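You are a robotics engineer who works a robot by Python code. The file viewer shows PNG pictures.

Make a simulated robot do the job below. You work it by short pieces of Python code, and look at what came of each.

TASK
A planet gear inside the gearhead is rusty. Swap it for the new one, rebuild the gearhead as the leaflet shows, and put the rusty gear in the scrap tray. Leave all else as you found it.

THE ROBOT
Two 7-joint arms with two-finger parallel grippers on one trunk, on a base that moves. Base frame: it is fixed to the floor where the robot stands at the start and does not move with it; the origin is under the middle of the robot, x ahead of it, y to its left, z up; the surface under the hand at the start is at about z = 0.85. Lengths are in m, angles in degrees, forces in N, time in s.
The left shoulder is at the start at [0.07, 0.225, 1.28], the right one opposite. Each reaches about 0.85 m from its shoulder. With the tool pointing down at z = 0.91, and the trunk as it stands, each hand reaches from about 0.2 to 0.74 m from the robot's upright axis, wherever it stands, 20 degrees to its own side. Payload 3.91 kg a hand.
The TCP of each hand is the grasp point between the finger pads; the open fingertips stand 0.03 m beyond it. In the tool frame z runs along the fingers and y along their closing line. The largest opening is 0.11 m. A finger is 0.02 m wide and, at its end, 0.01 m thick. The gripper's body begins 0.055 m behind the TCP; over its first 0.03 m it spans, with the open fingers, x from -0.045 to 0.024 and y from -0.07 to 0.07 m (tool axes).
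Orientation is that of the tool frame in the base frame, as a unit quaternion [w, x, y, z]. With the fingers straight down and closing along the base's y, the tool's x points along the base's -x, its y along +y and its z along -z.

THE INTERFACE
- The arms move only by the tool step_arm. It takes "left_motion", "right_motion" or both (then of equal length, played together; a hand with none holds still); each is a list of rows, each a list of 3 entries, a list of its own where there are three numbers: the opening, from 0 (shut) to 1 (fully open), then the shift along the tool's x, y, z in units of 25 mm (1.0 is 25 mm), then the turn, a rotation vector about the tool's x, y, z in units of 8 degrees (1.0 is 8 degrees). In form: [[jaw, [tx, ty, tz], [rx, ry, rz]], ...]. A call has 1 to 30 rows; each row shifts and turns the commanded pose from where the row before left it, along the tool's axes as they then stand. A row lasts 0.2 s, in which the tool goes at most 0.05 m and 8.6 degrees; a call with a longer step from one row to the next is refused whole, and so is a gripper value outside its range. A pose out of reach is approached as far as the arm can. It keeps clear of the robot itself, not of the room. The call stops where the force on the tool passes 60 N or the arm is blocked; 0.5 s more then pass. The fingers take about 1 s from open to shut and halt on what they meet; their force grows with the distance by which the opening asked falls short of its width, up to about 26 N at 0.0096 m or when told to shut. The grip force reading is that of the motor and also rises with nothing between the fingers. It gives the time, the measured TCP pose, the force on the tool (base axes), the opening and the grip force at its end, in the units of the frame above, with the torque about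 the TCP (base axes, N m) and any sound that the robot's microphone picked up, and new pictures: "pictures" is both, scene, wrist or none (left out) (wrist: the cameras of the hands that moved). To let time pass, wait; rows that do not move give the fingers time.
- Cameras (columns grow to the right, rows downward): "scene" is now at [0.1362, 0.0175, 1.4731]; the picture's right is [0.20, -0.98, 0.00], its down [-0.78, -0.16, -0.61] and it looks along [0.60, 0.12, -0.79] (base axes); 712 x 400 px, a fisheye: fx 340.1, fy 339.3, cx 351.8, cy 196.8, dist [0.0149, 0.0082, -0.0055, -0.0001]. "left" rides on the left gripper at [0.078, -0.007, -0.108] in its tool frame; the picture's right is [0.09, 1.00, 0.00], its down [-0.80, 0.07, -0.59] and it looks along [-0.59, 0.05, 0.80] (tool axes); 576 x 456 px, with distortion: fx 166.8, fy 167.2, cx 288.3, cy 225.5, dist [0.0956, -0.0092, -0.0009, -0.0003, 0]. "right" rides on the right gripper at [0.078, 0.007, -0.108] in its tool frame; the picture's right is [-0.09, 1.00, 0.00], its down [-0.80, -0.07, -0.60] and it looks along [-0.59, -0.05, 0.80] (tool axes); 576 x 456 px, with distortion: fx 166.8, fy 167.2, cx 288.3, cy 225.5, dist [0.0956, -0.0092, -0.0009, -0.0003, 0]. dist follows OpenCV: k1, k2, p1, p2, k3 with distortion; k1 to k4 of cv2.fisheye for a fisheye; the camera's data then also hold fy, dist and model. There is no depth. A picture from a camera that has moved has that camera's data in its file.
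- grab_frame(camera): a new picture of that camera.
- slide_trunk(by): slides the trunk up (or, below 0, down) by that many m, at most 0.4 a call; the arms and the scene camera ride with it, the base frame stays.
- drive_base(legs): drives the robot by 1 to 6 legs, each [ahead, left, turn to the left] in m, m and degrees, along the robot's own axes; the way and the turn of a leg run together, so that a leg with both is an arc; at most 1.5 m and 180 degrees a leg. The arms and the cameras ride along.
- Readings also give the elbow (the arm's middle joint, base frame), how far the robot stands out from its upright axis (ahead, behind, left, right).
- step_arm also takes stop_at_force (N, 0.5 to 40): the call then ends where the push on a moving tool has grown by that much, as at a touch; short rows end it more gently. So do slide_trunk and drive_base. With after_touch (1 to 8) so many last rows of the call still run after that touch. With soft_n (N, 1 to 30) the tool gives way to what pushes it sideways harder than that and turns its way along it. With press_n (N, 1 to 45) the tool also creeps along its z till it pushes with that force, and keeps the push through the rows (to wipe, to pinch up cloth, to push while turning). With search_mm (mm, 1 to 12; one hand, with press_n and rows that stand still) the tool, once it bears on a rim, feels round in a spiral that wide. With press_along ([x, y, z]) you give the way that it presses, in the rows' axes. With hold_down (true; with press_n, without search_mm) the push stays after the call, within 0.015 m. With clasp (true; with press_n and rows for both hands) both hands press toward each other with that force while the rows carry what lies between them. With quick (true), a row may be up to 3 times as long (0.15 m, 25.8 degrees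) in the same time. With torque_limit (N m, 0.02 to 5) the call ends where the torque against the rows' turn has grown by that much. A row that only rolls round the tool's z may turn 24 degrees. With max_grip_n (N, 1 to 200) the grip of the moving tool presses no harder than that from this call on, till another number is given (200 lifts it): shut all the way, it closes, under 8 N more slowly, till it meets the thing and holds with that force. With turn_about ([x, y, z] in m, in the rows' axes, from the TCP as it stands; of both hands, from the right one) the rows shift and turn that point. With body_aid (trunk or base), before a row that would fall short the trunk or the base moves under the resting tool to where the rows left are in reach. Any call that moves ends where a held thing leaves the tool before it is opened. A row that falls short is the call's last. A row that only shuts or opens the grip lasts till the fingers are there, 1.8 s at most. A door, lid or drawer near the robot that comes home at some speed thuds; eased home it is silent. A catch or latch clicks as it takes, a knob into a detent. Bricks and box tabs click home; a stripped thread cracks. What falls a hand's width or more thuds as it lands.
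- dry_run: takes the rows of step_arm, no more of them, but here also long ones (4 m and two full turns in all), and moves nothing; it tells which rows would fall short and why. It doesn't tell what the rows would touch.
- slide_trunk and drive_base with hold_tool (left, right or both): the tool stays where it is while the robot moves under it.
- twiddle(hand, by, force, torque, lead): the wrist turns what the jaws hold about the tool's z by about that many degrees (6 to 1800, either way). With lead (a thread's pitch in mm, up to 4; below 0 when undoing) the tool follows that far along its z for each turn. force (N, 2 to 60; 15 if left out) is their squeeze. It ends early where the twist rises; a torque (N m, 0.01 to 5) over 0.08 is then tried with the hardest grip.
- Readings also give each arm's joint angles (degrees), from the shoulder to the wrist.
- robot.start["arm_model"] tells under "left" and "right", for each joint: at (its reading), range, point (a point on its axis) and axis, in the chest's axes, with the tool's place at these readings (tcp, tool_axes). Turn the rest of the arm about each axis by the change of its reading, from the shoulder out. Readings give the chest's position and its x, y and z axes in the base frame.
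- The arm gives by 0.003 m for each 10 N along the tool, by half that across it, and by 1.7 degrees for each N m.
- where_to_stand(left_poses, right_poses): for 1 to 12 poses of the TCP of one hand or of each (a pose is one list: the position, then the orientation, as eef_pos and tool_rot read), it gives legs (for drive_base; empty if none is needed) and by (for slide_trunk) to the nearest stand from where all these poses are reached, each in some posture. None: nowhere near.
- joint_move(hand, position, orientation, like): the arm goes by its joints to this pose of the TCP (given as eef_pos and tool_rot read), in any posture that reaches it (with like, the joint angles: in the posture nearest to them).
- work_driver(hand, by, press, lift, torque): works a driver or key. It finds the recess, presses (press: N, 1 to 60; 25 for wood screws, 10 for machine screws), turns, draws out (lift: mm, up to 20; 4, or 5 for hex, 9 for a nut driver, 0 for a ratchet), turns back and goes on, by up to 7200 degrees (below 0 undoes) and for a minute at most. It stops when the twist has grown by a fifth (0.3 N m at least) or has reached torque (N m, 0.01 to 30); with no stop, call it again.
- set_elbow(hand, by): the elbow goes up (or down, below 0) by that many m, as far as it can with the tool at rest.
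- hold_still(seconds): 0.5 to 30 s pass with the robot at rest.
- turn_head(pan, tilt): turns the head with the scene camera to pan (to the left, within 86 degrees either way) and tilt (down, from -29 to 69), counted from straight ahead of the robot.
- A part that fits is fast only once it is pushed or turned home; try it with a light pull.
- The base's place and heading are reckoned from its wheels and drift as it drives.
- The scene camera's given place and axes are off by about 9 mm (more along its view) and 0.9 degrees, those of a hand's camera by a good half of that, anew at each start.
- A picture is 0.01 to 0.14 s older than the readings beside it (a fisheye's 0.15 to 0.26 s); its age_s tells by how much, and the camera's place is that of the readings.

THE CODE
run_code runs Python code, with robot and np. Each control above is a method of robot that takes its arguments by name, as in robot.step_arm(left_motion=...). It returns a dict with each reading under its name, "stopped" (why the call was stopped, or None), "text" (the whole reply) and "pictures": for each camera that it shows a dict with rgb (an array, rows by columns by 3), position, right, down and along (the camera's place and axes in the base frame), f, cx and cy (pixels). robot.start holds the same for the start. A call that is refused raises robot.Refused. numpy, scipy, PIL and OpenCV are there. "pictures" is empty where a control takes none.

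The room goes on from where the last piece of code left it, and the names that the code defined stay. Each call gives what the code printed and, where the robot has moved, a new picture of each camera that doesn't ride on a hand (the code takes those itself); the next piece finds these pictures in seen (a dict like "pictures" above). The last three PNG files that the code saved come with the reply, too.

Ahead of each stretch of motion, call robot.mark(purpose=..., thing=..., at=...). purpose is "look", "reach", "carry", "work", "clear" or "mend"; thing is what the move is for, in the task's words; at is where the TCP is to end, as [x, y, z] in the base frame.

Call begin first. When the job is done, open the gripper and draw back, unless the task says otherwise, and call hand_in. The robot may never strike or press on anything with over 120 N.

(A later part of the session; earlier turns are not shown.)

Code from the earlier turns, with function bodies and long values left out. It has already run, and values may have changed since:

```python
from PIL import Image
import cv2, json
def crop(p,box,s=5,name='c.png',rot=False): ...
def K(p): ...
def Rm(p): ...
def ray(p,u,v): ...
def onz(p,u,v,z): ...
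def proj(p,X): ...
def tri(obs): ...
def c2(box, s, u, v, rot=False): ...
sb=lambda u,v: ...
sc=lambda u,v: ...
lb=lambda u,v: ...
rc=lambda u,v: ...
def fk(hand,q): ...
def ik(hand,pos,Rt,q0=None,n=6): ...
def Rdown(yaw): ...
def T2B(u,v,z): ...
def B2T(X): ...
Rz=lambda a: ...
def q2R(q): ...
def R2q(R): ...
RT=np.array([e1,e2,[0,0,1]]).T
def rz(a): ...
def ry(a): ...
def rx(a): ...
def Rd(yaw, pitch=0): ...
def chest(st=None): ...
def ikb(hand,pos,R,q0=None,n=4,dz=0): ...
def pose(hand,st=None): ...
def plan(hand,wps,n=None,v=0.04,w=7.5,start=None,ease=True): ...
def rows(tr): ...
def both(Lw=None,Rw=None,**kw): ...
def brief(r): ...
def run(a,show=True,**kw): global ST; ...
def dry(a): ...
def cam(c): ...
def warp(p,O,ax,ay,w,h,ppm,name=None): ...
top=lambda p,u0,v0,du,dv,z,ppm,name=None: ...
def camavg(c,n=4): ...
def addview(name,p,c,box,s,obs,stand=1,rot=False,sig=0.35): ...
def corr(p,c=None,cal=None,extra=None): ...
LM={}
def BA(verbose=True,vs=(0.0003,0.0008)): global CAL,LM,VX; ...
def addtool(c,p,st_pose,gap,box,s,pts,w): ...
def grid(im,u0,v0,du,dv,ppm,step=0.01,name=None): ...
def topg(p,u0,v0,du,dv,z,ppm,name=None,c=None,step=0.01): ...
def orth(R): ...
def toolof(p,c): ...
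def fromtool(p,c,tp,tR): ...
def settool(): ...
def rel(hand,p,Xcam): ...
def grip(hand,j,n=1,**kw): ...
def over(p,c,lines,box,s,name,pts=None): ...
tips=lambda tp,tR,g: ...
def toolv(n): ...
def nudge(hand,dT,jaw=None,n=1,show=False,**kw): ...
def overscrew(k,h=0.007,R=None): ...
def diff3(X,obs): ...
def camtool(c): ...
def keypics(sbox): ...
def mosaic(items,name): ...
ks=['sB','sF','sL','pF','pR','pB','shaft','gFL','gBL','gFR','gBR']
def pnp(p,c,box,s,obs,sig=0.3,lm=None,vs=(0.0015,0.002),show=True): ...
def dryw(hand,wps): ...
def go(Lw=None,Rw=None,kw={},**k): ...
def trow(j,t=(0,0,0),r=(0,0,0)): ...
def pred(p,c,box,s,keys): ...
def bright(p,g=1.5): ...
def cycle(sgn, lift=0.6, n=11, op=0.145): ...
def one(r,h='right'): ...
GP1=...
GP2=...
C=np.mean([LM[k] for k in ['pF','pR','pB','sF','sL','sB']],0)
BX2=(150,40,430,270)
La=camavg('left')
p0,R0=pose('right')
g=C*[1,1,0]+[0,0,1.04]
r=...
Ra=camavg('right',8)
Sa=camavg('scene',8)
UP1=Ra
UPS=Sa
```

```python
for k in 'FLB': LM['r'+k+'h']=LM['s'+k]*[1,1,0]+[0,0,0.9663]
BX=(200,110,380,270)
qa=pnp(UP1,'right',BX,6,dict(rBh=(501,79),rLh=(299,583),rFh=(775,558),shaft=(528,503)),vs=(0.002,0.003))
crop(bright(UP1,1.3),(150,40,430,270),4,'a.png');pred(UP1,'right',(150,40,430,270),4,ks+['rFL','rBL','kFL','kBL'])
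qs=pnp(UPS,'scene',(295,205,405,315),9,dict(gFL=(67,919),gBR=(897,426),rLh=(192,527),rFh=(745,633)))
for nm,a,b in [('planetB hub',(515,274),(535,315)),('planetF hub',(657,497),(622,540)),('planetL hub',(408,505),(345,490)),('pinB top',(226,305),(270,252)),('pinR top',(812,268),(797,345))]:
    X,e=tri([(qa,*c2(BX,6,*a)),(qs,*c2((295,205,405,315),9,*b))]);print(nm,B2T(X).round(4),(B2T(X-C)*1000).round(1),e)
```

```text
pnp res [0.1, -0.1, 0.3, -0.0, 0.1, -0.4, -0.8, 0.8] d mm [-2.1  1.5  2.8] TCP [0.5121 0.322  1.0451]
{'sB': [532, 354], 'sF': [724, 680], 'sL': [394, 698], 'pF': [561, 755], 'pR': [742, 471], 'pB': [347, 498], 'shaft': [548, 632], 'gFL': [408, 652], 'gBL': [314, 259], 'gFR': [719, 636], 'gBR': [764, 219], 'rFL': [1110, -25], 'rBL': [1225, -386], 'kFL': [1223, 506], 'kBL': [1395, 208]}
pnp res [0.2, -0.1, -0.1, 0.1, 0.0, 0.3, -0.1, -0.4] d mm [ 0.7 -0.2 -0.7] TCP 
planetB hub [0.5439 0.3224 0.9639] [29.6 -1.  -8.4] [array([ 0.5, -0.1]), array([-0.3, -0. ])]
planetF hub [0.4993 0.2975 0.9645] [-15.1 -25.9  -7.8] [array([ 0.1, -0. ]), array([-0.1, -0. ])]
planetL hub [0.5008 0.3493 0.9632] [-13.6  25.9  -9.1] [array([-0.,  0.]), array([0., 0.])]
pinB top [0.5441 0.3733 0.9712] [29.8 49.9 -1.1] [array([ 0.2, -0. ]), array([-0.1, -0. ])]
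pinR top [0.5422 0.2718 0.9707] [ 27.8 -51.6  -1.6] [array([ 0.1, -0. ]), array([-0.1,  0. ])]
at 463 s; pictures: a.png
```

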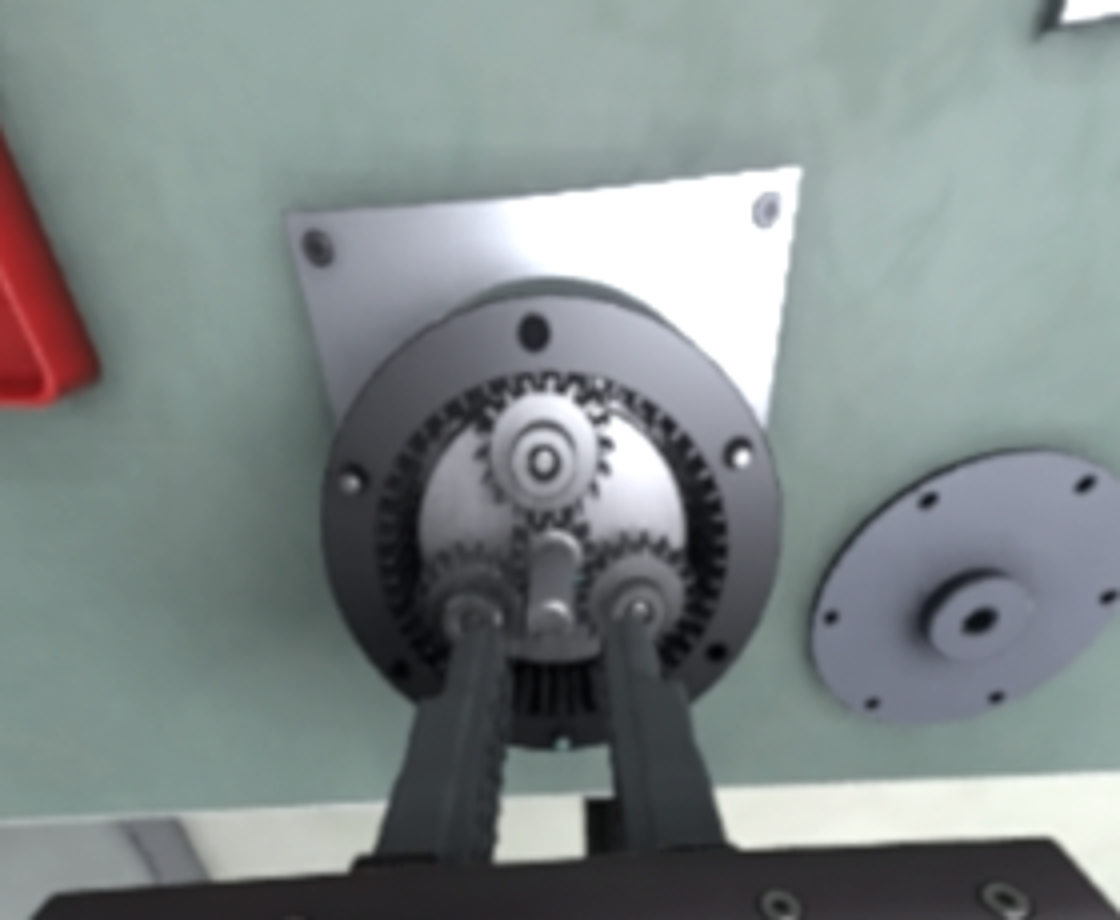

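```python
o={k:c2(BX,6,*v) for k,v in dict(rBh=(501,79),rLh=(299,583),rFh=(775,558)).items()}
o.update({k:c2(BX2,4,*v) for k,v in dict(gBL=(317,247),gBR=(766,209)).items()})
UPQ=qa=pnp(UP1,'right',None,1,o,vs=(0.002,0.003))
CT=B2T(C)
def topq(q,cu,cv,half,z,ppm,gain=1.0,circ=(),gamma=1.0):
    im=top(q,cu,cv,2*half,2*half,z,ppm).astype(float)/255
    im=np.ascontiguousarray(np.clip((im*gain)**gamma*255,0,255).astype(np.uint8))
    for cc in circ:
        r_,du,dv=(cc,0,0) if np.isscalar(cc) else cc
        for a in range(0,360,6):
            x=(half-dv-r_*np.sin(np.radians(a)))*ppm;y=(half-du-r_*np.cos(np.radians(a)))*ppm
            cv2.circle(im,(int(round(x)),int(round(y))),1,(255,0,0),-1)
    return im
Image.fromarray(topq(qa,CT[0],CT[1],0.07,0.9663,7000,1.4,(0.046,0.0505,0.0665),0.75)).save('a.png')
Image.fromarray(np.hstack([topq(qa,CT[0],CT[1],0.055,z,6000,1.4,(0.044,),0.75) for z in (0.943,)]+[topq(qs,CT[0],CT[1],0.055,z,6000,1.4,(0.044,),0.75) for z in (0.943,)])).save('b.png')
gT=B2T(LM['gear'])
Image.fromarray(np.hstack([topq(q,gT[0],gT[1],0.025,0.8725,13000,1.4,(0.020,0.0155)) for q in (GP1,GP2)])).save('c.png')
```

```text
pnp res [0.1, -0.0, 0.2, 0.0, 0.0, -0.0, -0.3, 0.1, 0.0, -0.0] d mm [-2.1  0.6  2.2] TCP [0.5123 0.3215 1.0447]
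at 463 s; pictures: a.png, b.png, c.png
```

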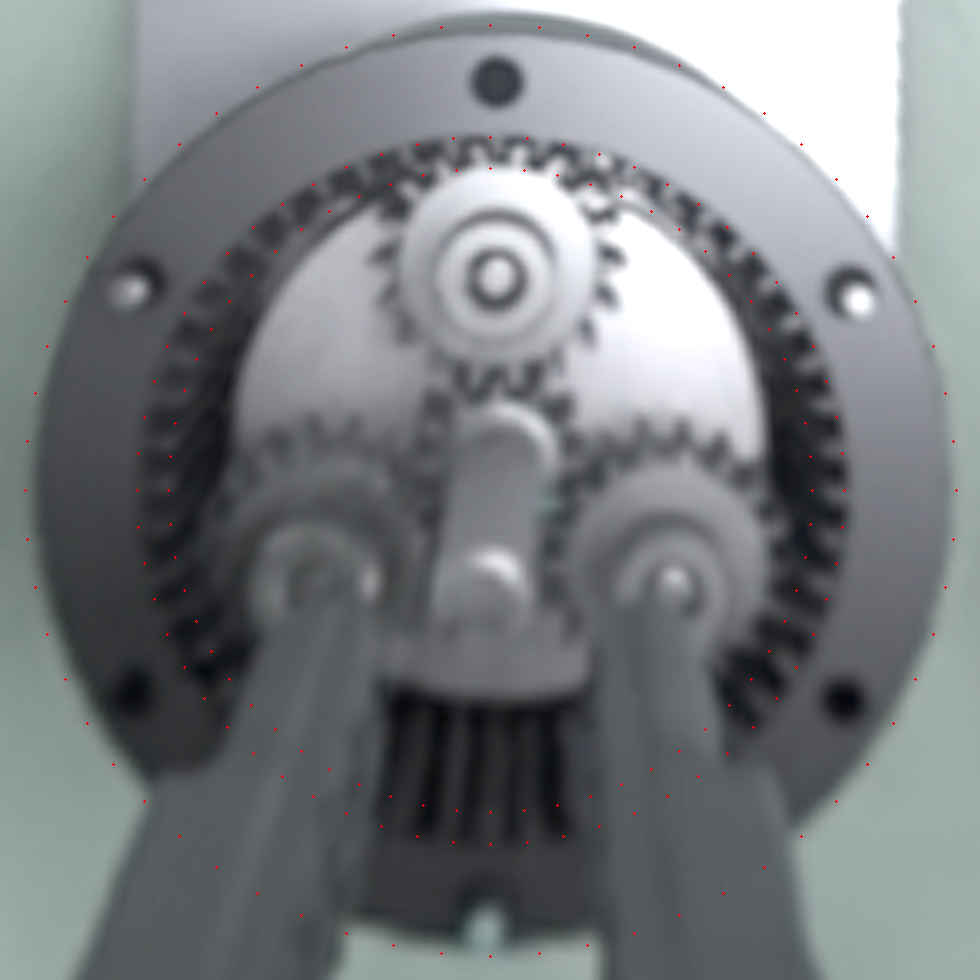

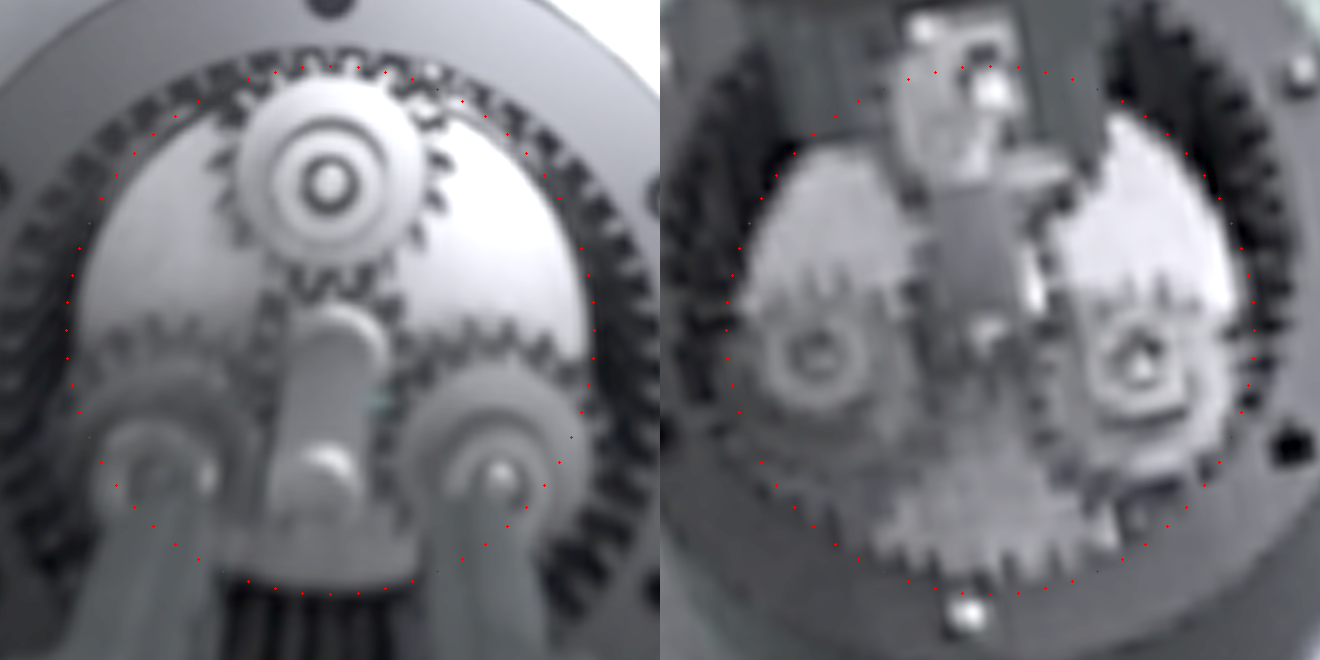

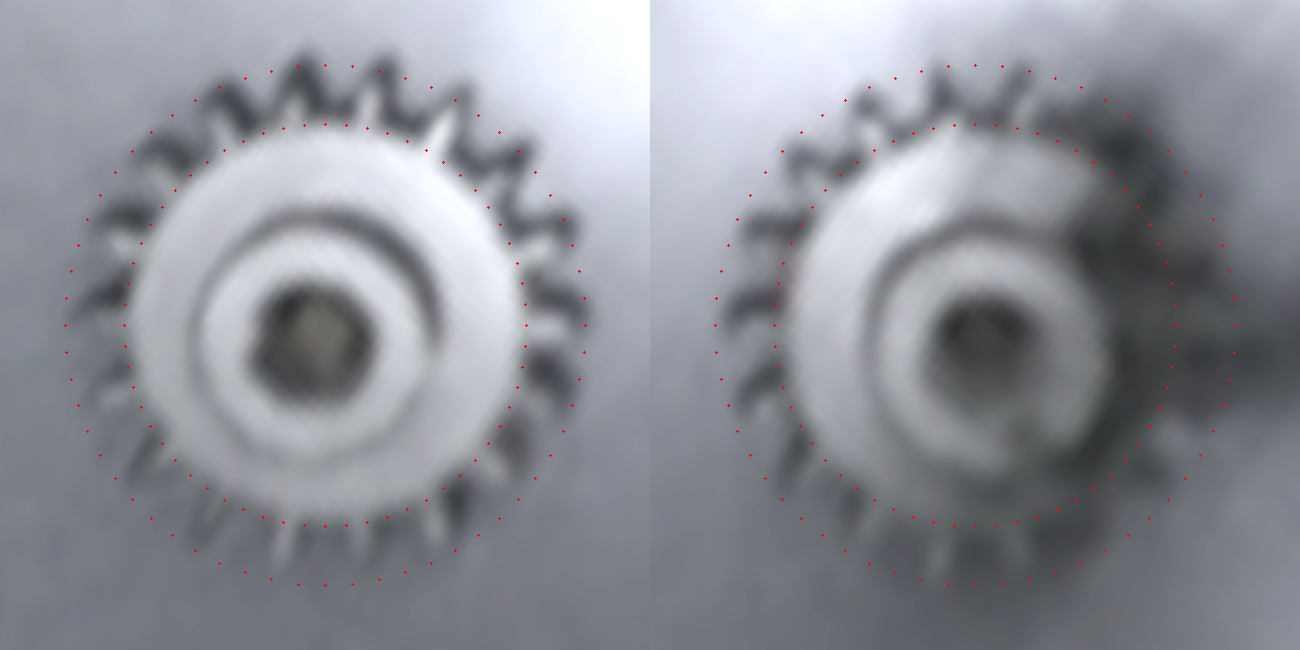

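```python
X=onz(UPQ,*c2(BX,6,527,505),0.9955);print(B2T(X-C)*1000)
X=(X+LM['shaft'])/2
st=UPQ['tR'].T@(X-UPQ['tp'])*1000;print(st)
dz=st[2]-10
robot.mark(purpose="reach",thing="sun shaft",at=list(X*[1,1,0]+[0,0,1.005]))
r=run({'right_motion':[trow(0.2,(st[0]*.5,st[1]*.5,dz*.25)),trow(0.2,(st[0]*.5,st[1]*.5,dz*.35)),trow(0.19,(0,0,dz*.28)),trow(0.18,(0,0,dz*.12)),trow(0.18),trow(0)]},show=False);one(r)
SUN0=camavg('right');SUNP=pose('right')
robot.mark(purpose="carry",thing="sun shaft",at=list(T2B(0.38,0.26,0.912)))
r=run({'right_motion':[trow(0,(0,0,-2.5))]*2+[trow(0,(0,0,-5))]*8},stop_at_force=10,show=False);one(r)
Ra=camavg('right');Sa=camavg('scene');La=camavg('left');UP2=Ra
mosaic([(bright(SUN0,1.3),(220,130,360,270),5),(bright(Ra,1.3),(220,110,360,250),5)],'a.png');mosaic([(Sa,(305,195,395,305),8),(La,(205,190,295,300),8)],'b.png')
```

```text
[ 0.52968998 -0.70869156 23.2       ]
[ 2.41357009 -1.32370625 48.93168328]
t 465.4 [0.5169 0.3225 1.0017] z [ 0.004  0.001 -1.   ] F [-0.6, 0.5, 0.2] M [0.05, -0.02, -0.02] gap 0.0109 26.6 q [108.2, -1.7, -110.5, 94.2, -67.5, 16.2, 5.5]  [('right_mean force', [-0.02, -0.11, -0.03])]
t 467.8 [0.5159 0.3228 1.0474] z [ 0.004  0.001 -1.   ] F [0.5, -0.4, -0.3] M [0.0, -0.03, 0.0] gap 0.0109 26.1 q [112.6, -0.2, -106.4, 95.3, -71.3, 20.6, 5.2]  []
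at 468 s; pictures: scene, a.png, b.png
```

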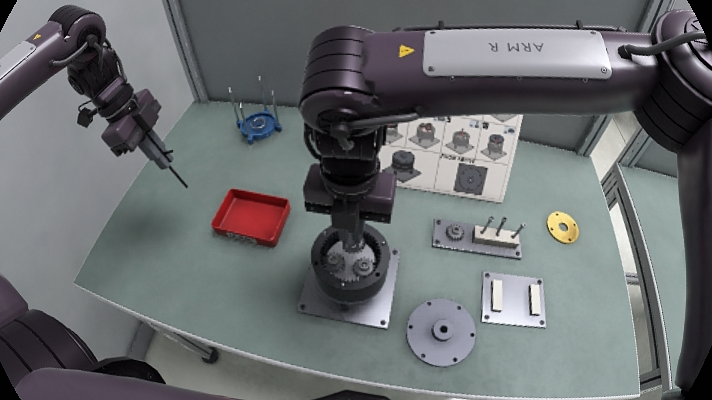

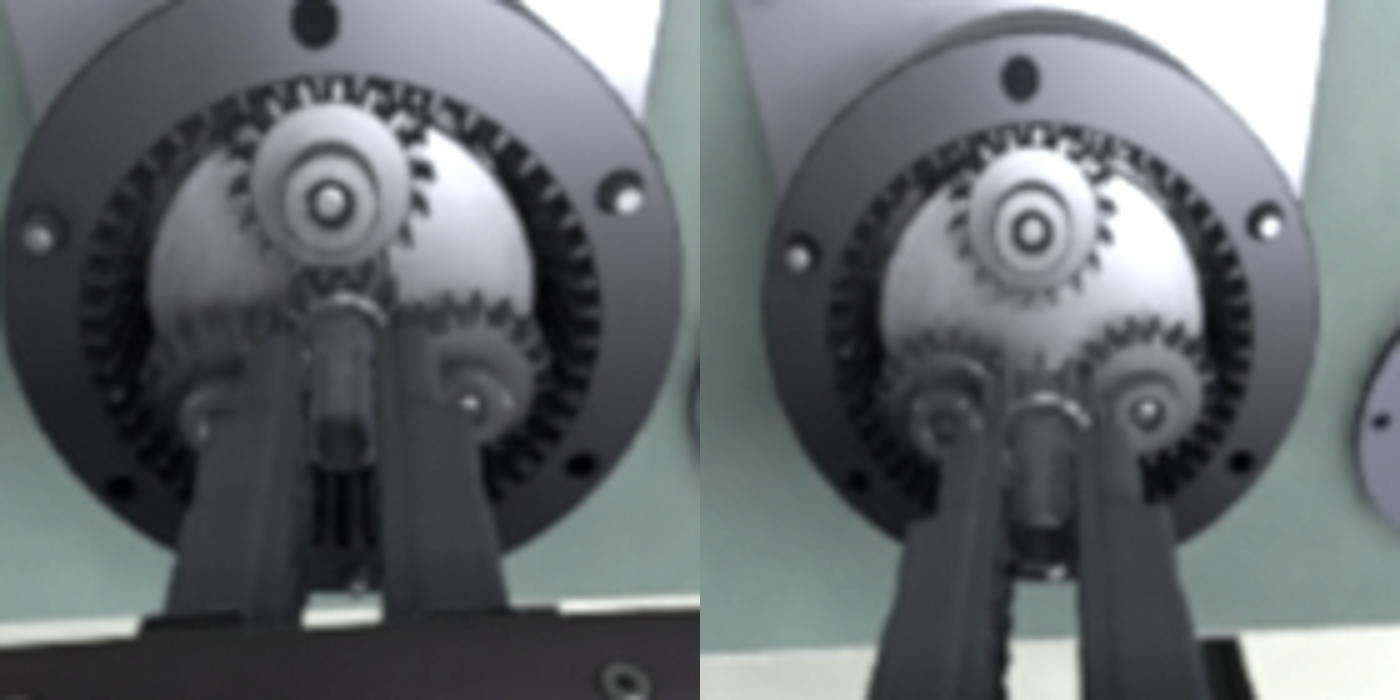

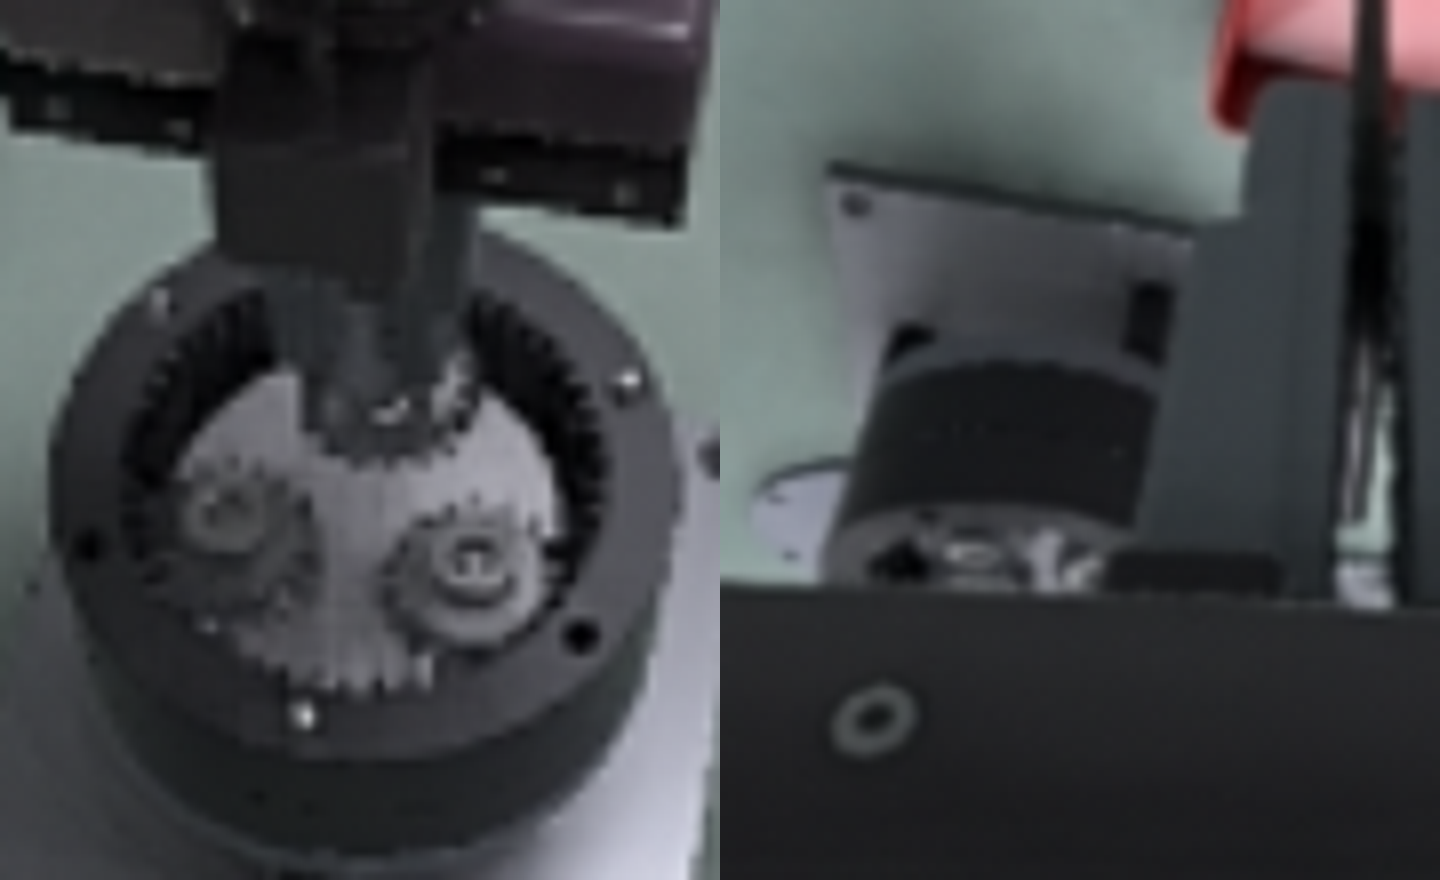

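```python
def setdown(g,R,via,over=0.007,f=3,n=7,step=2.0):
    r=go(Rw=via+[(g+[0,0,over+0.03],R,0),(g+[0,0,over],R,0,0.02)],kw=dict(show=False))
    r=run({'right_motion':[trow(0,(0,0,step))]*n},stop_at_force=f,show=False);one(r);return r
g=T2B(0.385,0.25,0.910)
r=setdown(g,Rd(-240),[(T2B(0.40,0.262,1.04),Rd(-220),0)])
SUN1=camavg('right');Sa=camavg('scene');SUNT=pose('right')
crop(bright(SUN1,1.3),(220,130,360,270),6,'a.png');crop(Sa,(295,205,405,315),9,'b.png')
```

```text
t 471.9 [0.3844 0.2497 0.9114] z [-0.004 -0.001 -1.   ] F [-0.5, 0.4, 1.7] M [-0.08, 0.02, 0.0] gap 0.0109 26.2 q [95.9, 6.0, -116.3, 120.0, -64.6, -7.3, 80.5] stopped in row 5 (right hand): the force on the tool changed by as much as was asked; the commanded pose now lies on the row's line, as far along as the tool got []
at 472 s; pictures: scene, a.png, b.png
```

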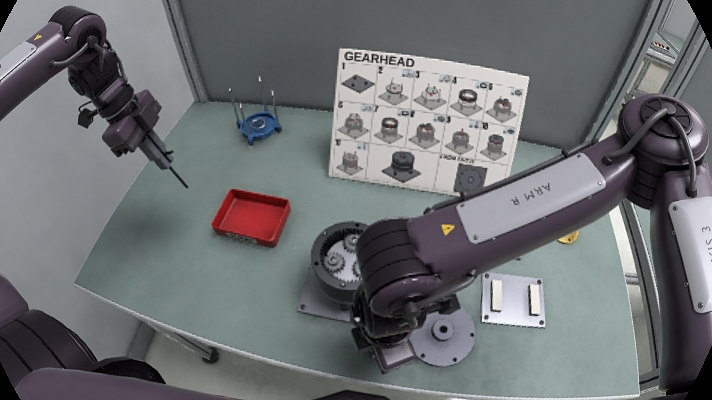

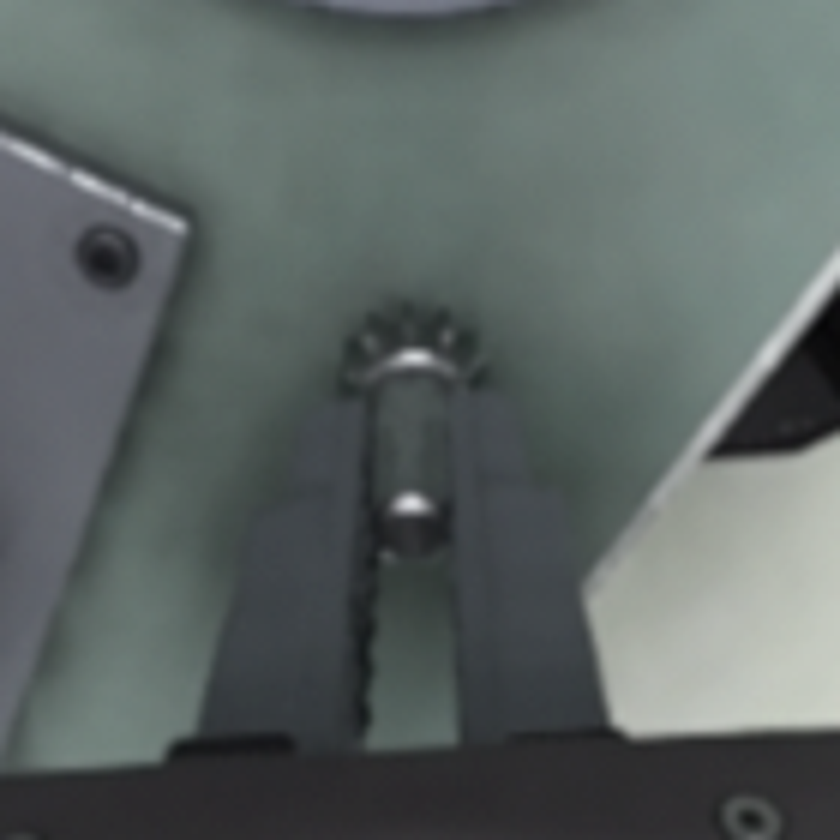

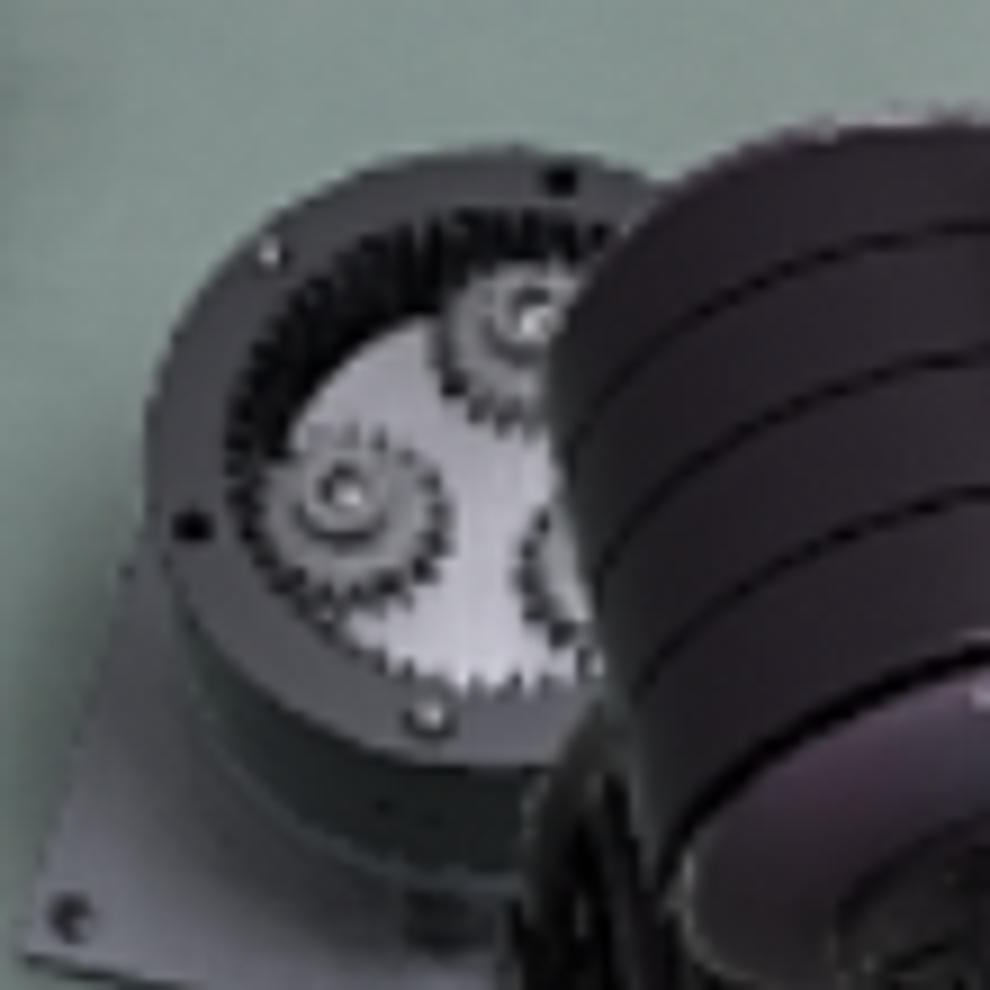

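```python
def polar(r,a,z): return C*[1,1,0]+RT@np.array([r*np.cos(np.radians(a)),r*np.sin(np.radians(a)),0])+[0,0,z]
robot.mark(purpose="clear",thing="sun shaft",at=list(pose('right')[0]+[0,0,0.035]))
r=run({'right_motion':[trow(0.2)]},show=False)
p0,R0=pose('right');g=polar(0.0265,118.5,1.004)
robot.mark(purpose="reach",thing="upper left planet gear",at=list(g))
r=go(Rw=[(p0+[0,0,0.035],R0,0.2,0.02),(T2B(0.41,0.275,1.025),None,0.21),(g+[0,0,0.025],Rd(-241.5),0.21),(g,None,0.21,0.015)],kw=dict(show=False));one(r)
Ra=camavg('right',8);BX3=(170,60,400,270)
crop(bright(Ra,1.3),BX3,5,'a.png')
for k in 'FRB': LM['d'+k]=LM['p'+k]*[1,1,0]+[0,0,0.971]
RK=['rFh','rLh','rBh','dF','dR','dB','gFL','gBL','gFR','gBR']
pred(Ra,'right',BX3,5,RK)
```

```text
t 475.1 [0.501  0.3479 1.0024] z [ 0.007 -0.005 -1.   ] F [0.4, 0.5, -0.4] M [-0.01, 0.0, -0.01] gap 0.0216 0.1 q [108.1, -6.2, -109.3, 92.4, -68.1, 16.6, 69.8]  []
{'rFh': [895, 348], 'rLh': [608, 840], 'rBh': [243, 418], 'dF': [858, 715], 'dR': [534, 129], 'dB': [342, 755], 'gFL': [692, 758], 'gBL': [258, 577], 'gFR': [1000, 269], 'gBR': [391, -150]}
at 475 s; pictures: scene, a.png
```

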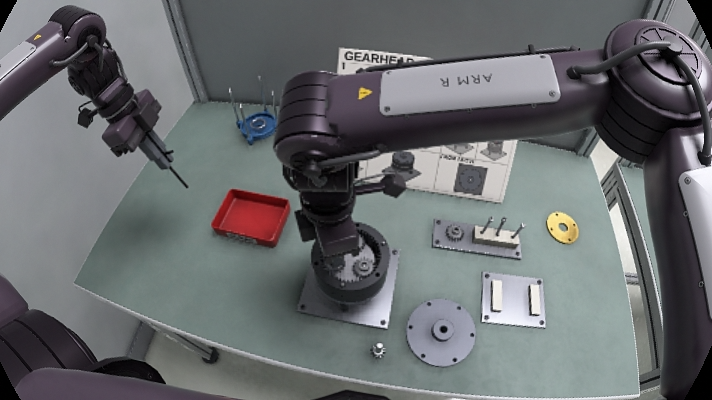

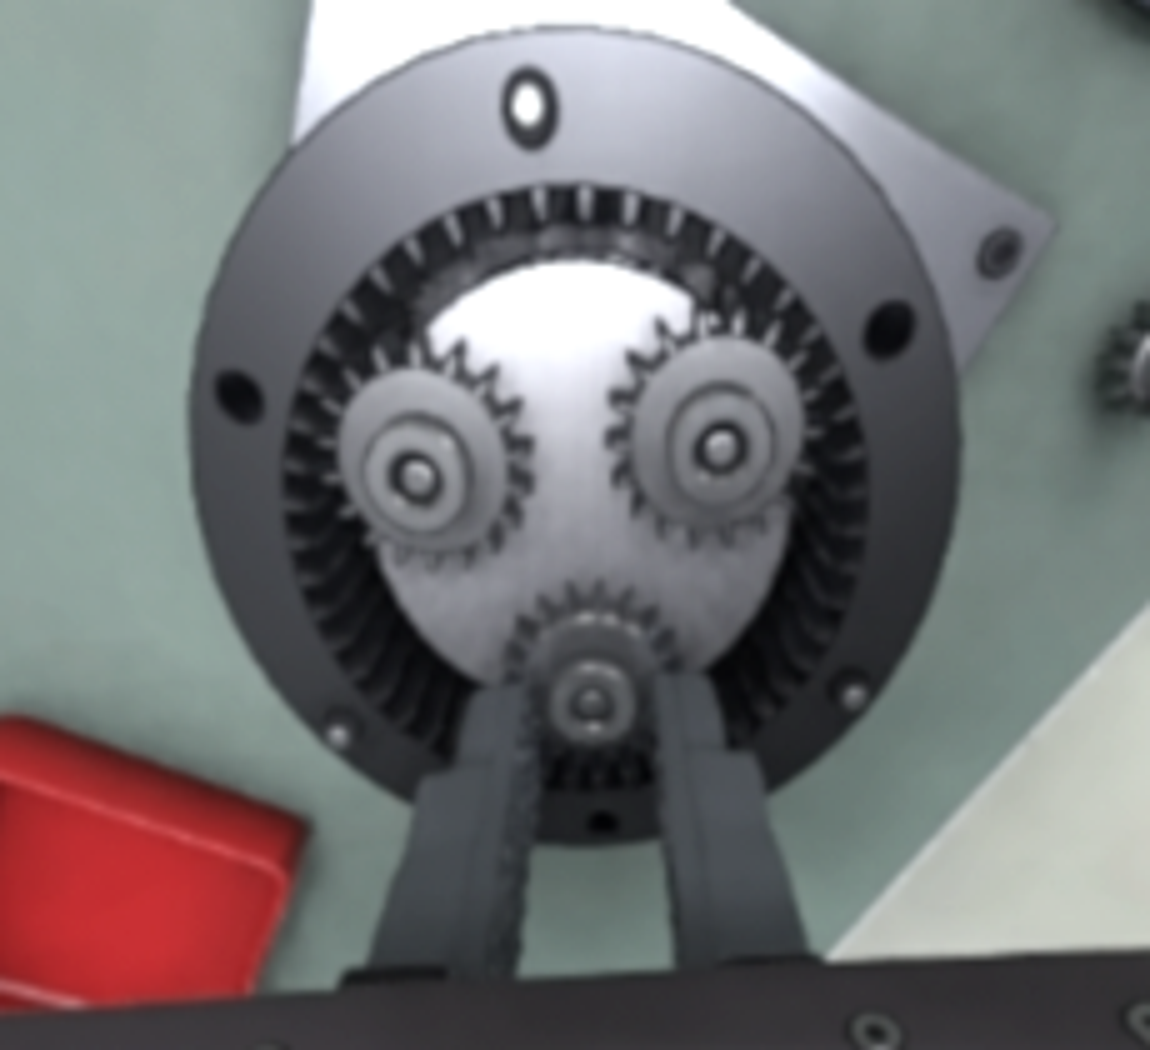

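```python
UPQ2=qa=pnp(Ra,'right',BX3,5,dict(rFh=(889,328),rLh=(602,822),rBh=(239,395),dF=(853,695),dR=(528,104),dB=(339,735),gFR=(999,253)),vs=(0.003,0.003))
def pol(X):
    d=B2T(X-C);return round(np.hypot(d[0],d[1])*1000,2),round(np.degrees(np.arctan2(d[1],d[0])),2),round(X[2],4)
HUB={}
for k,uv,uv1 in [('B',(416,478),(515,274)),('F',(721,449),(657,497)),('L',(592,703),(408,505))]:
    X,e=tri([(qa,*c2(BX3,5,*uv)),(UPQ,*c2(BX,6,*uv1))]);HUB[k]=onz(qa,*c2(BX3,5,*uv),0.9635);print(k,pol(X),e,pol(HUB[k]))
ims=[]
for k in 'BFL':
    h=B2T(HUB[k]);ims.append(np.vstack([topq(qa,h[0],h[1],0.024,z,10000,1.4,c_,0.8) for z,c_ in ((0.9635,(0.009,0.004)),(0.955,(0.0155,0.020)))]))
Image.fromarray(np.hstack(ims)).save('a.png')
Image.fromarray(topq(qa,CT[0],CT[1],0.07,0.9663,7000,1.4,(0.046,0.0505,0.065),0.75)).save('b.png')
```

```text
pnp res [0.0, -0.3, 0.4, 0.0, 0.1, 0.1, -0.2, 0.3, 0.0, -0.1, -0.0, 0.1, -0.3, 0.1] d mm [-1.2  1.9  2.8] TCP [0.4996 0.3479 1.0071]
B (np.float64(30.06), np.float64(-1.31), np.float64(0.965)) [array([0. , 0.1]), array([ 0.1, -0.1])] (np.float64(30.24), np.float64(-0.56), np.float64(0.9635))
F (np.float64(30.09), np.float64(-120.67), np.float64(0.9636)) [array([-0. , -0.2]), array([-0.1,  0.1])] (np.float64(30.04), np.float64(-120.98), np.float64(0.9635))
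L (np.float64(29.92), np.float64(118.64), np.float64(0.9627)) [array([-0.3, -0.7]), array([-0.3,  0.5])] (np.float64(30.31), np.float64(119.13), np.float64(0.9635))
at 475 s; pictures: a.png, b.png
```

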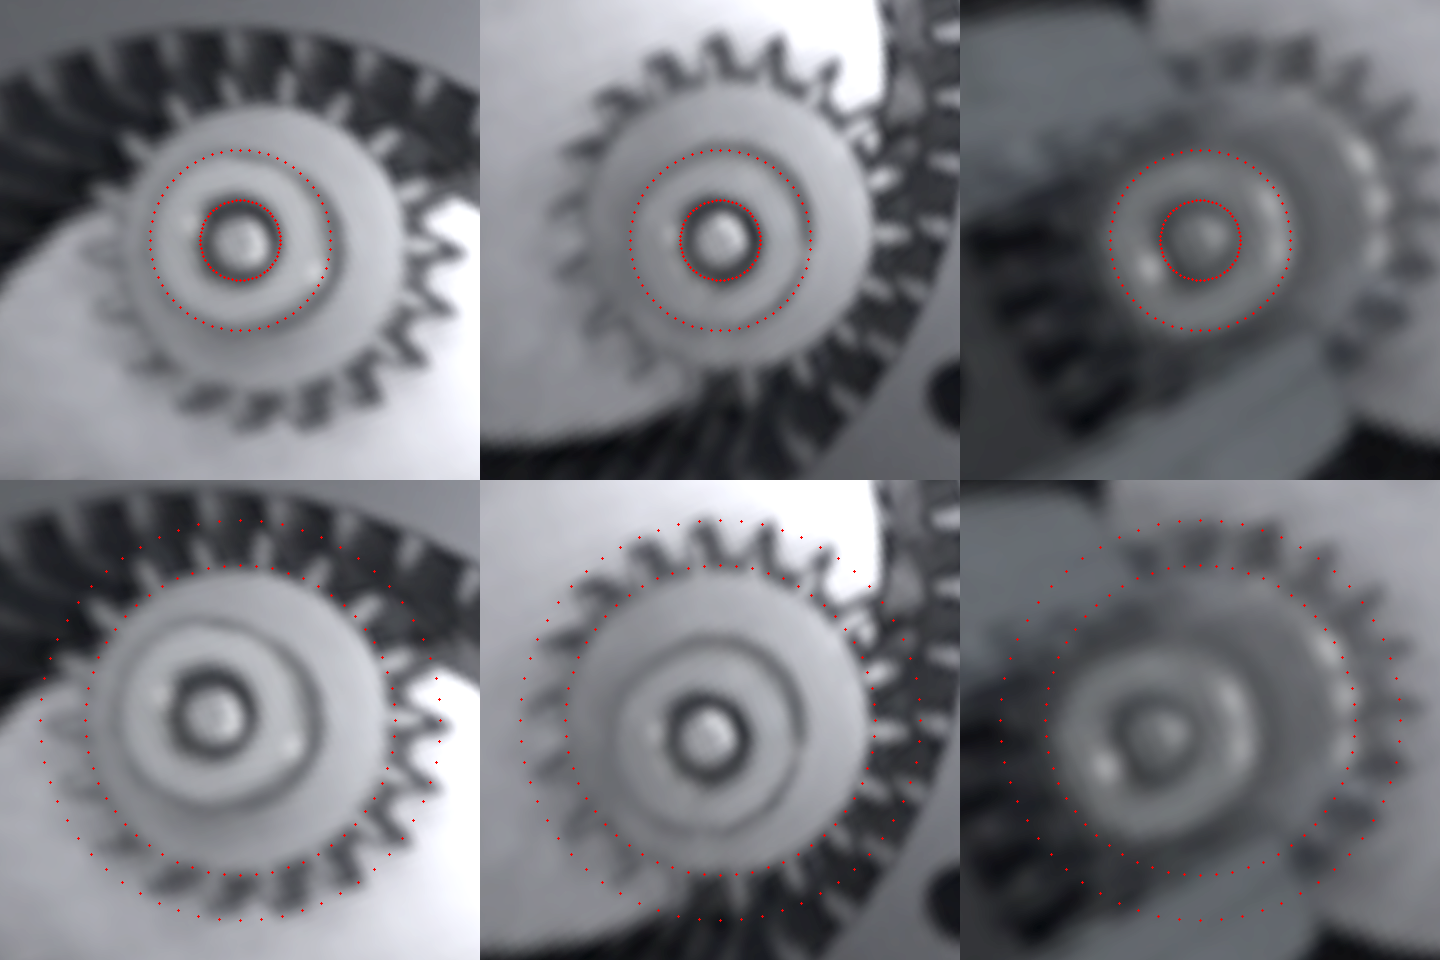

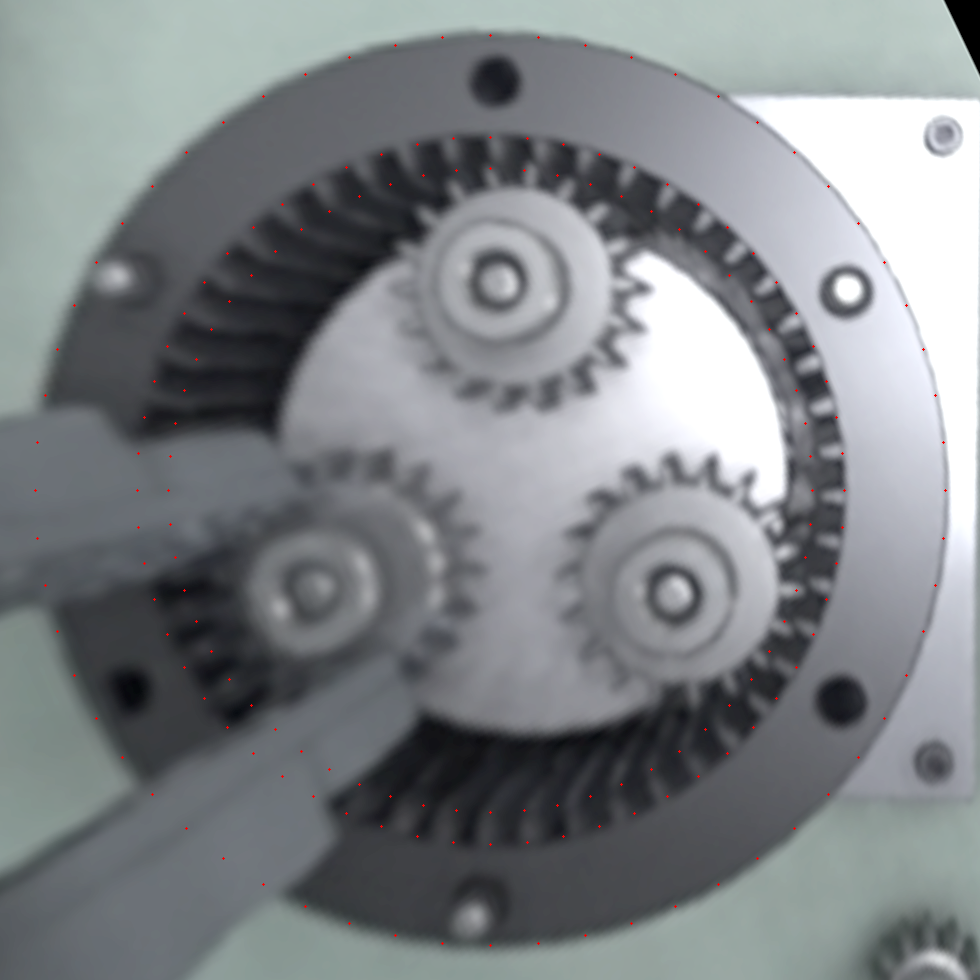

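```python
for k,a in dict(B=-1.0,F=-121.0,L=119.0).items(): HUB[k]=polar(0.030,a,0.9637)
def intool(q,X): return q['tR'].T@(X-q['tp'])*1000
def down_to(st,want,jaw,f=4):
    d=np.array(st)-np.array(want)
    rws=[trow(jaw,(d[0],d[1],min(3,d[2]*0.15)))];rest=d[2]-min(3,d[2]*0.15);n=int(np.ceil(rest/5))
    rws+=[trow(jaw,(0,0,rest/n))]*n
    r=run({'right_motion':rws},stop_at_force=f,show=False);one(r);return r
st=intool(qa,HUB['L']);print(st)
r=down_to(st,(-2.7,0,22.5),0.21)
if not r['stopped']:
    r=grip('right',0,show=False);one(r)
PL={'L':dict(pick=pose('right'),pic=camavg('right'))}
crop(bright(PL['L']['pic'],1.3),BX3,5,'a.png')
```

```text
[-1.5036259  -0.70310529 43.39026703]
t 476.9 [0.5019 0.3462 0.9831] z [ 0.005 -0.004 -1.   ] F [0.5, 0.8, 0.5] M [0.02, 0.0, 0.02] gap 0.0216 0.1 q [105.8, -6.7, -111.2, 91.4, -66.7, 14.6, 69.3] stopped in row 5 (right hand): the force on the tool changed by as much as was asked; the commanded pose now lies on the row's line, as far along as the tool got []
at 477 s; pictures: scene, a.png
```

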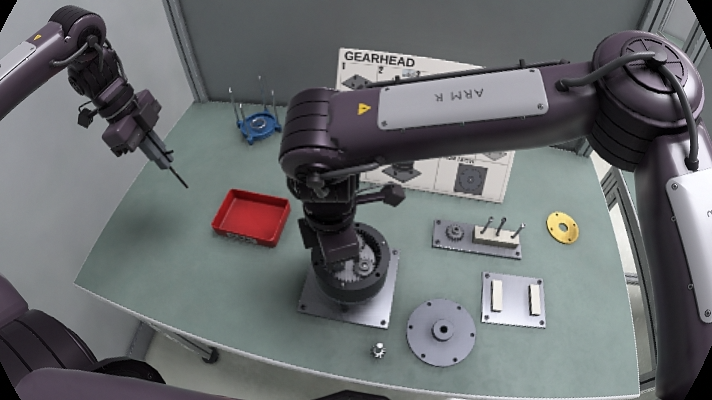

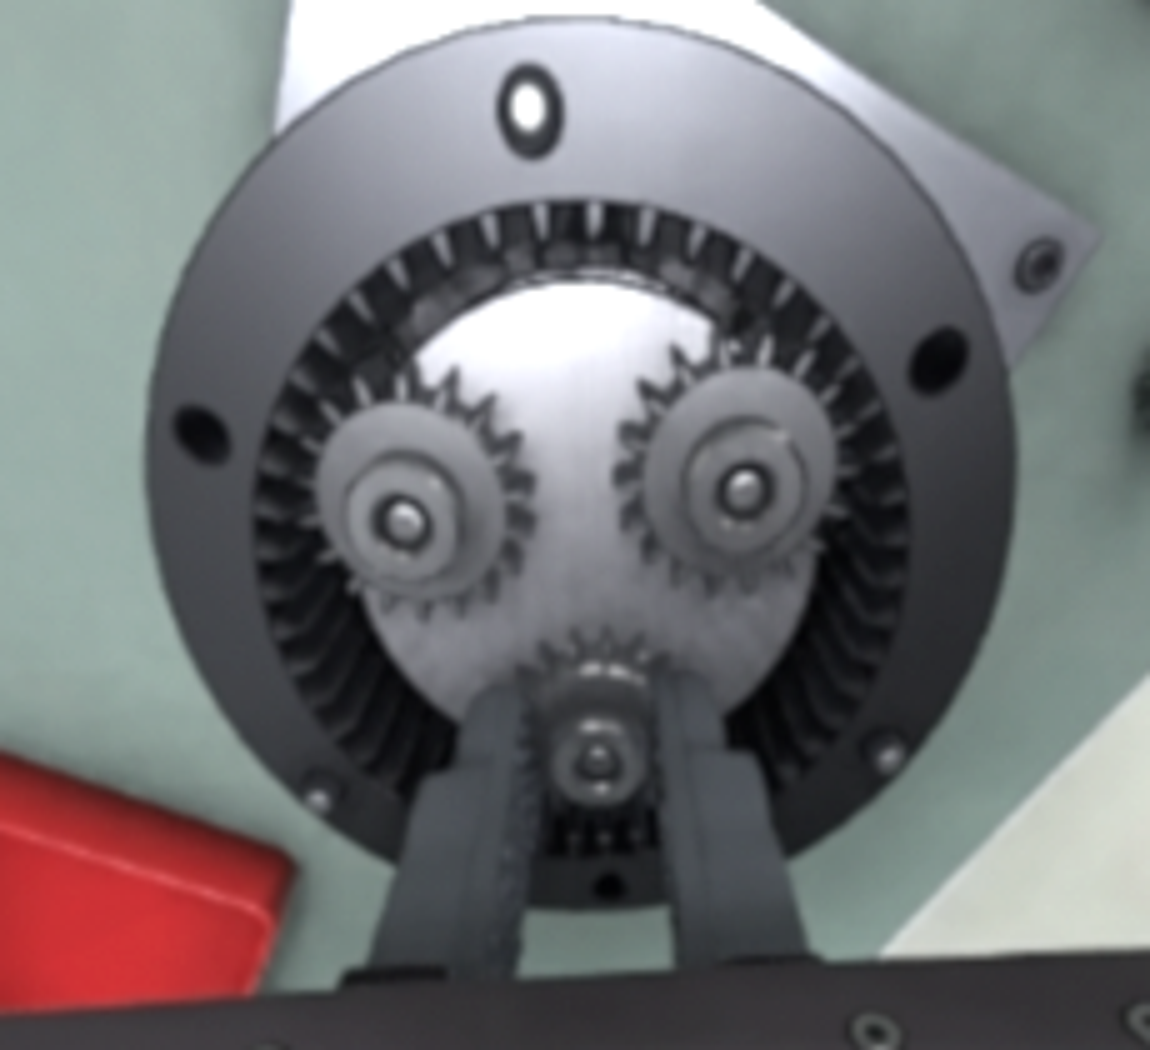

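```python
q=pnp(PL['L']['pic'],'right',BX3,5,dict(rFh=(939,361),rLh=(608,886),rBh=(202,435),dF=(888,754),dR=(529,107),dB=(318,797),gFR=(1039,265)),vs=(0.003,0.003))
print(intool(q,HUB['L']).round(1),pol(onz(q,*c2(BX3,5,598,759),0.9637)))
```

```text
pnp res [-0.0, -0.5, 0.5, -0.0, 0.1, -0.3, -0.2, 0.9, -0.0, 0.0, 0.2, 0.3, -0.3, 0.1] d mm [-2.2  2.2  0.8] TCP [0.5013 0.3473 0.9866]
[-2.8  0.4 22.9] (np.float64(29.69), np.float64(119.2), np.float64(0.9637))
at 477 s; pictures: none, as the robot has not moved
```

```python
r=run({'right_motion':[trow(0.21,(0,0,-0.5)),trow(0)]},show=False);one(r)
PL['L']=dict(pick=pose('right'),pic=camavg('right'))
g=T2B(0.575,0.165,0.8925)
robot.mark(purpose="carry",thing="upper left planet gear",at=list(g))
r=run({'right_motion':[trow(0,(0,0,-3))]*2+[trow(0,(0,0,-5))]*6},stop_at_force=8,show=False);one(r)
Ra=camavg('right');crop(bright(Ra,1.3),BX3,5,'a.png');PL['L']['up']=Ra
```

```text
t 477.8 [0.5017 0.348  0.9835] z [ 0.004 -0.006 -1.   ] F [-0.6, 0.1, 0.9] M [-0.02, 0.03, 0.0] gap 0.0163 26.2 q [105.8, -6.9, -111.1, 91.3, -66.8, 14.7, 69.3]  []
t 479.9 [0.5023 0.3472 1.0194] z [ 0.004 -0.006 -1.   ] F [-0.4, 0.2, 0.0] M [-0.01, -0.01, 0.03] gap 0.0163 25.8 q [109.3, -5.4, -107.5, 92.8, -69.9, 17.8, 69.4]  []
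at 480 s; pictures: scene, a.png
```

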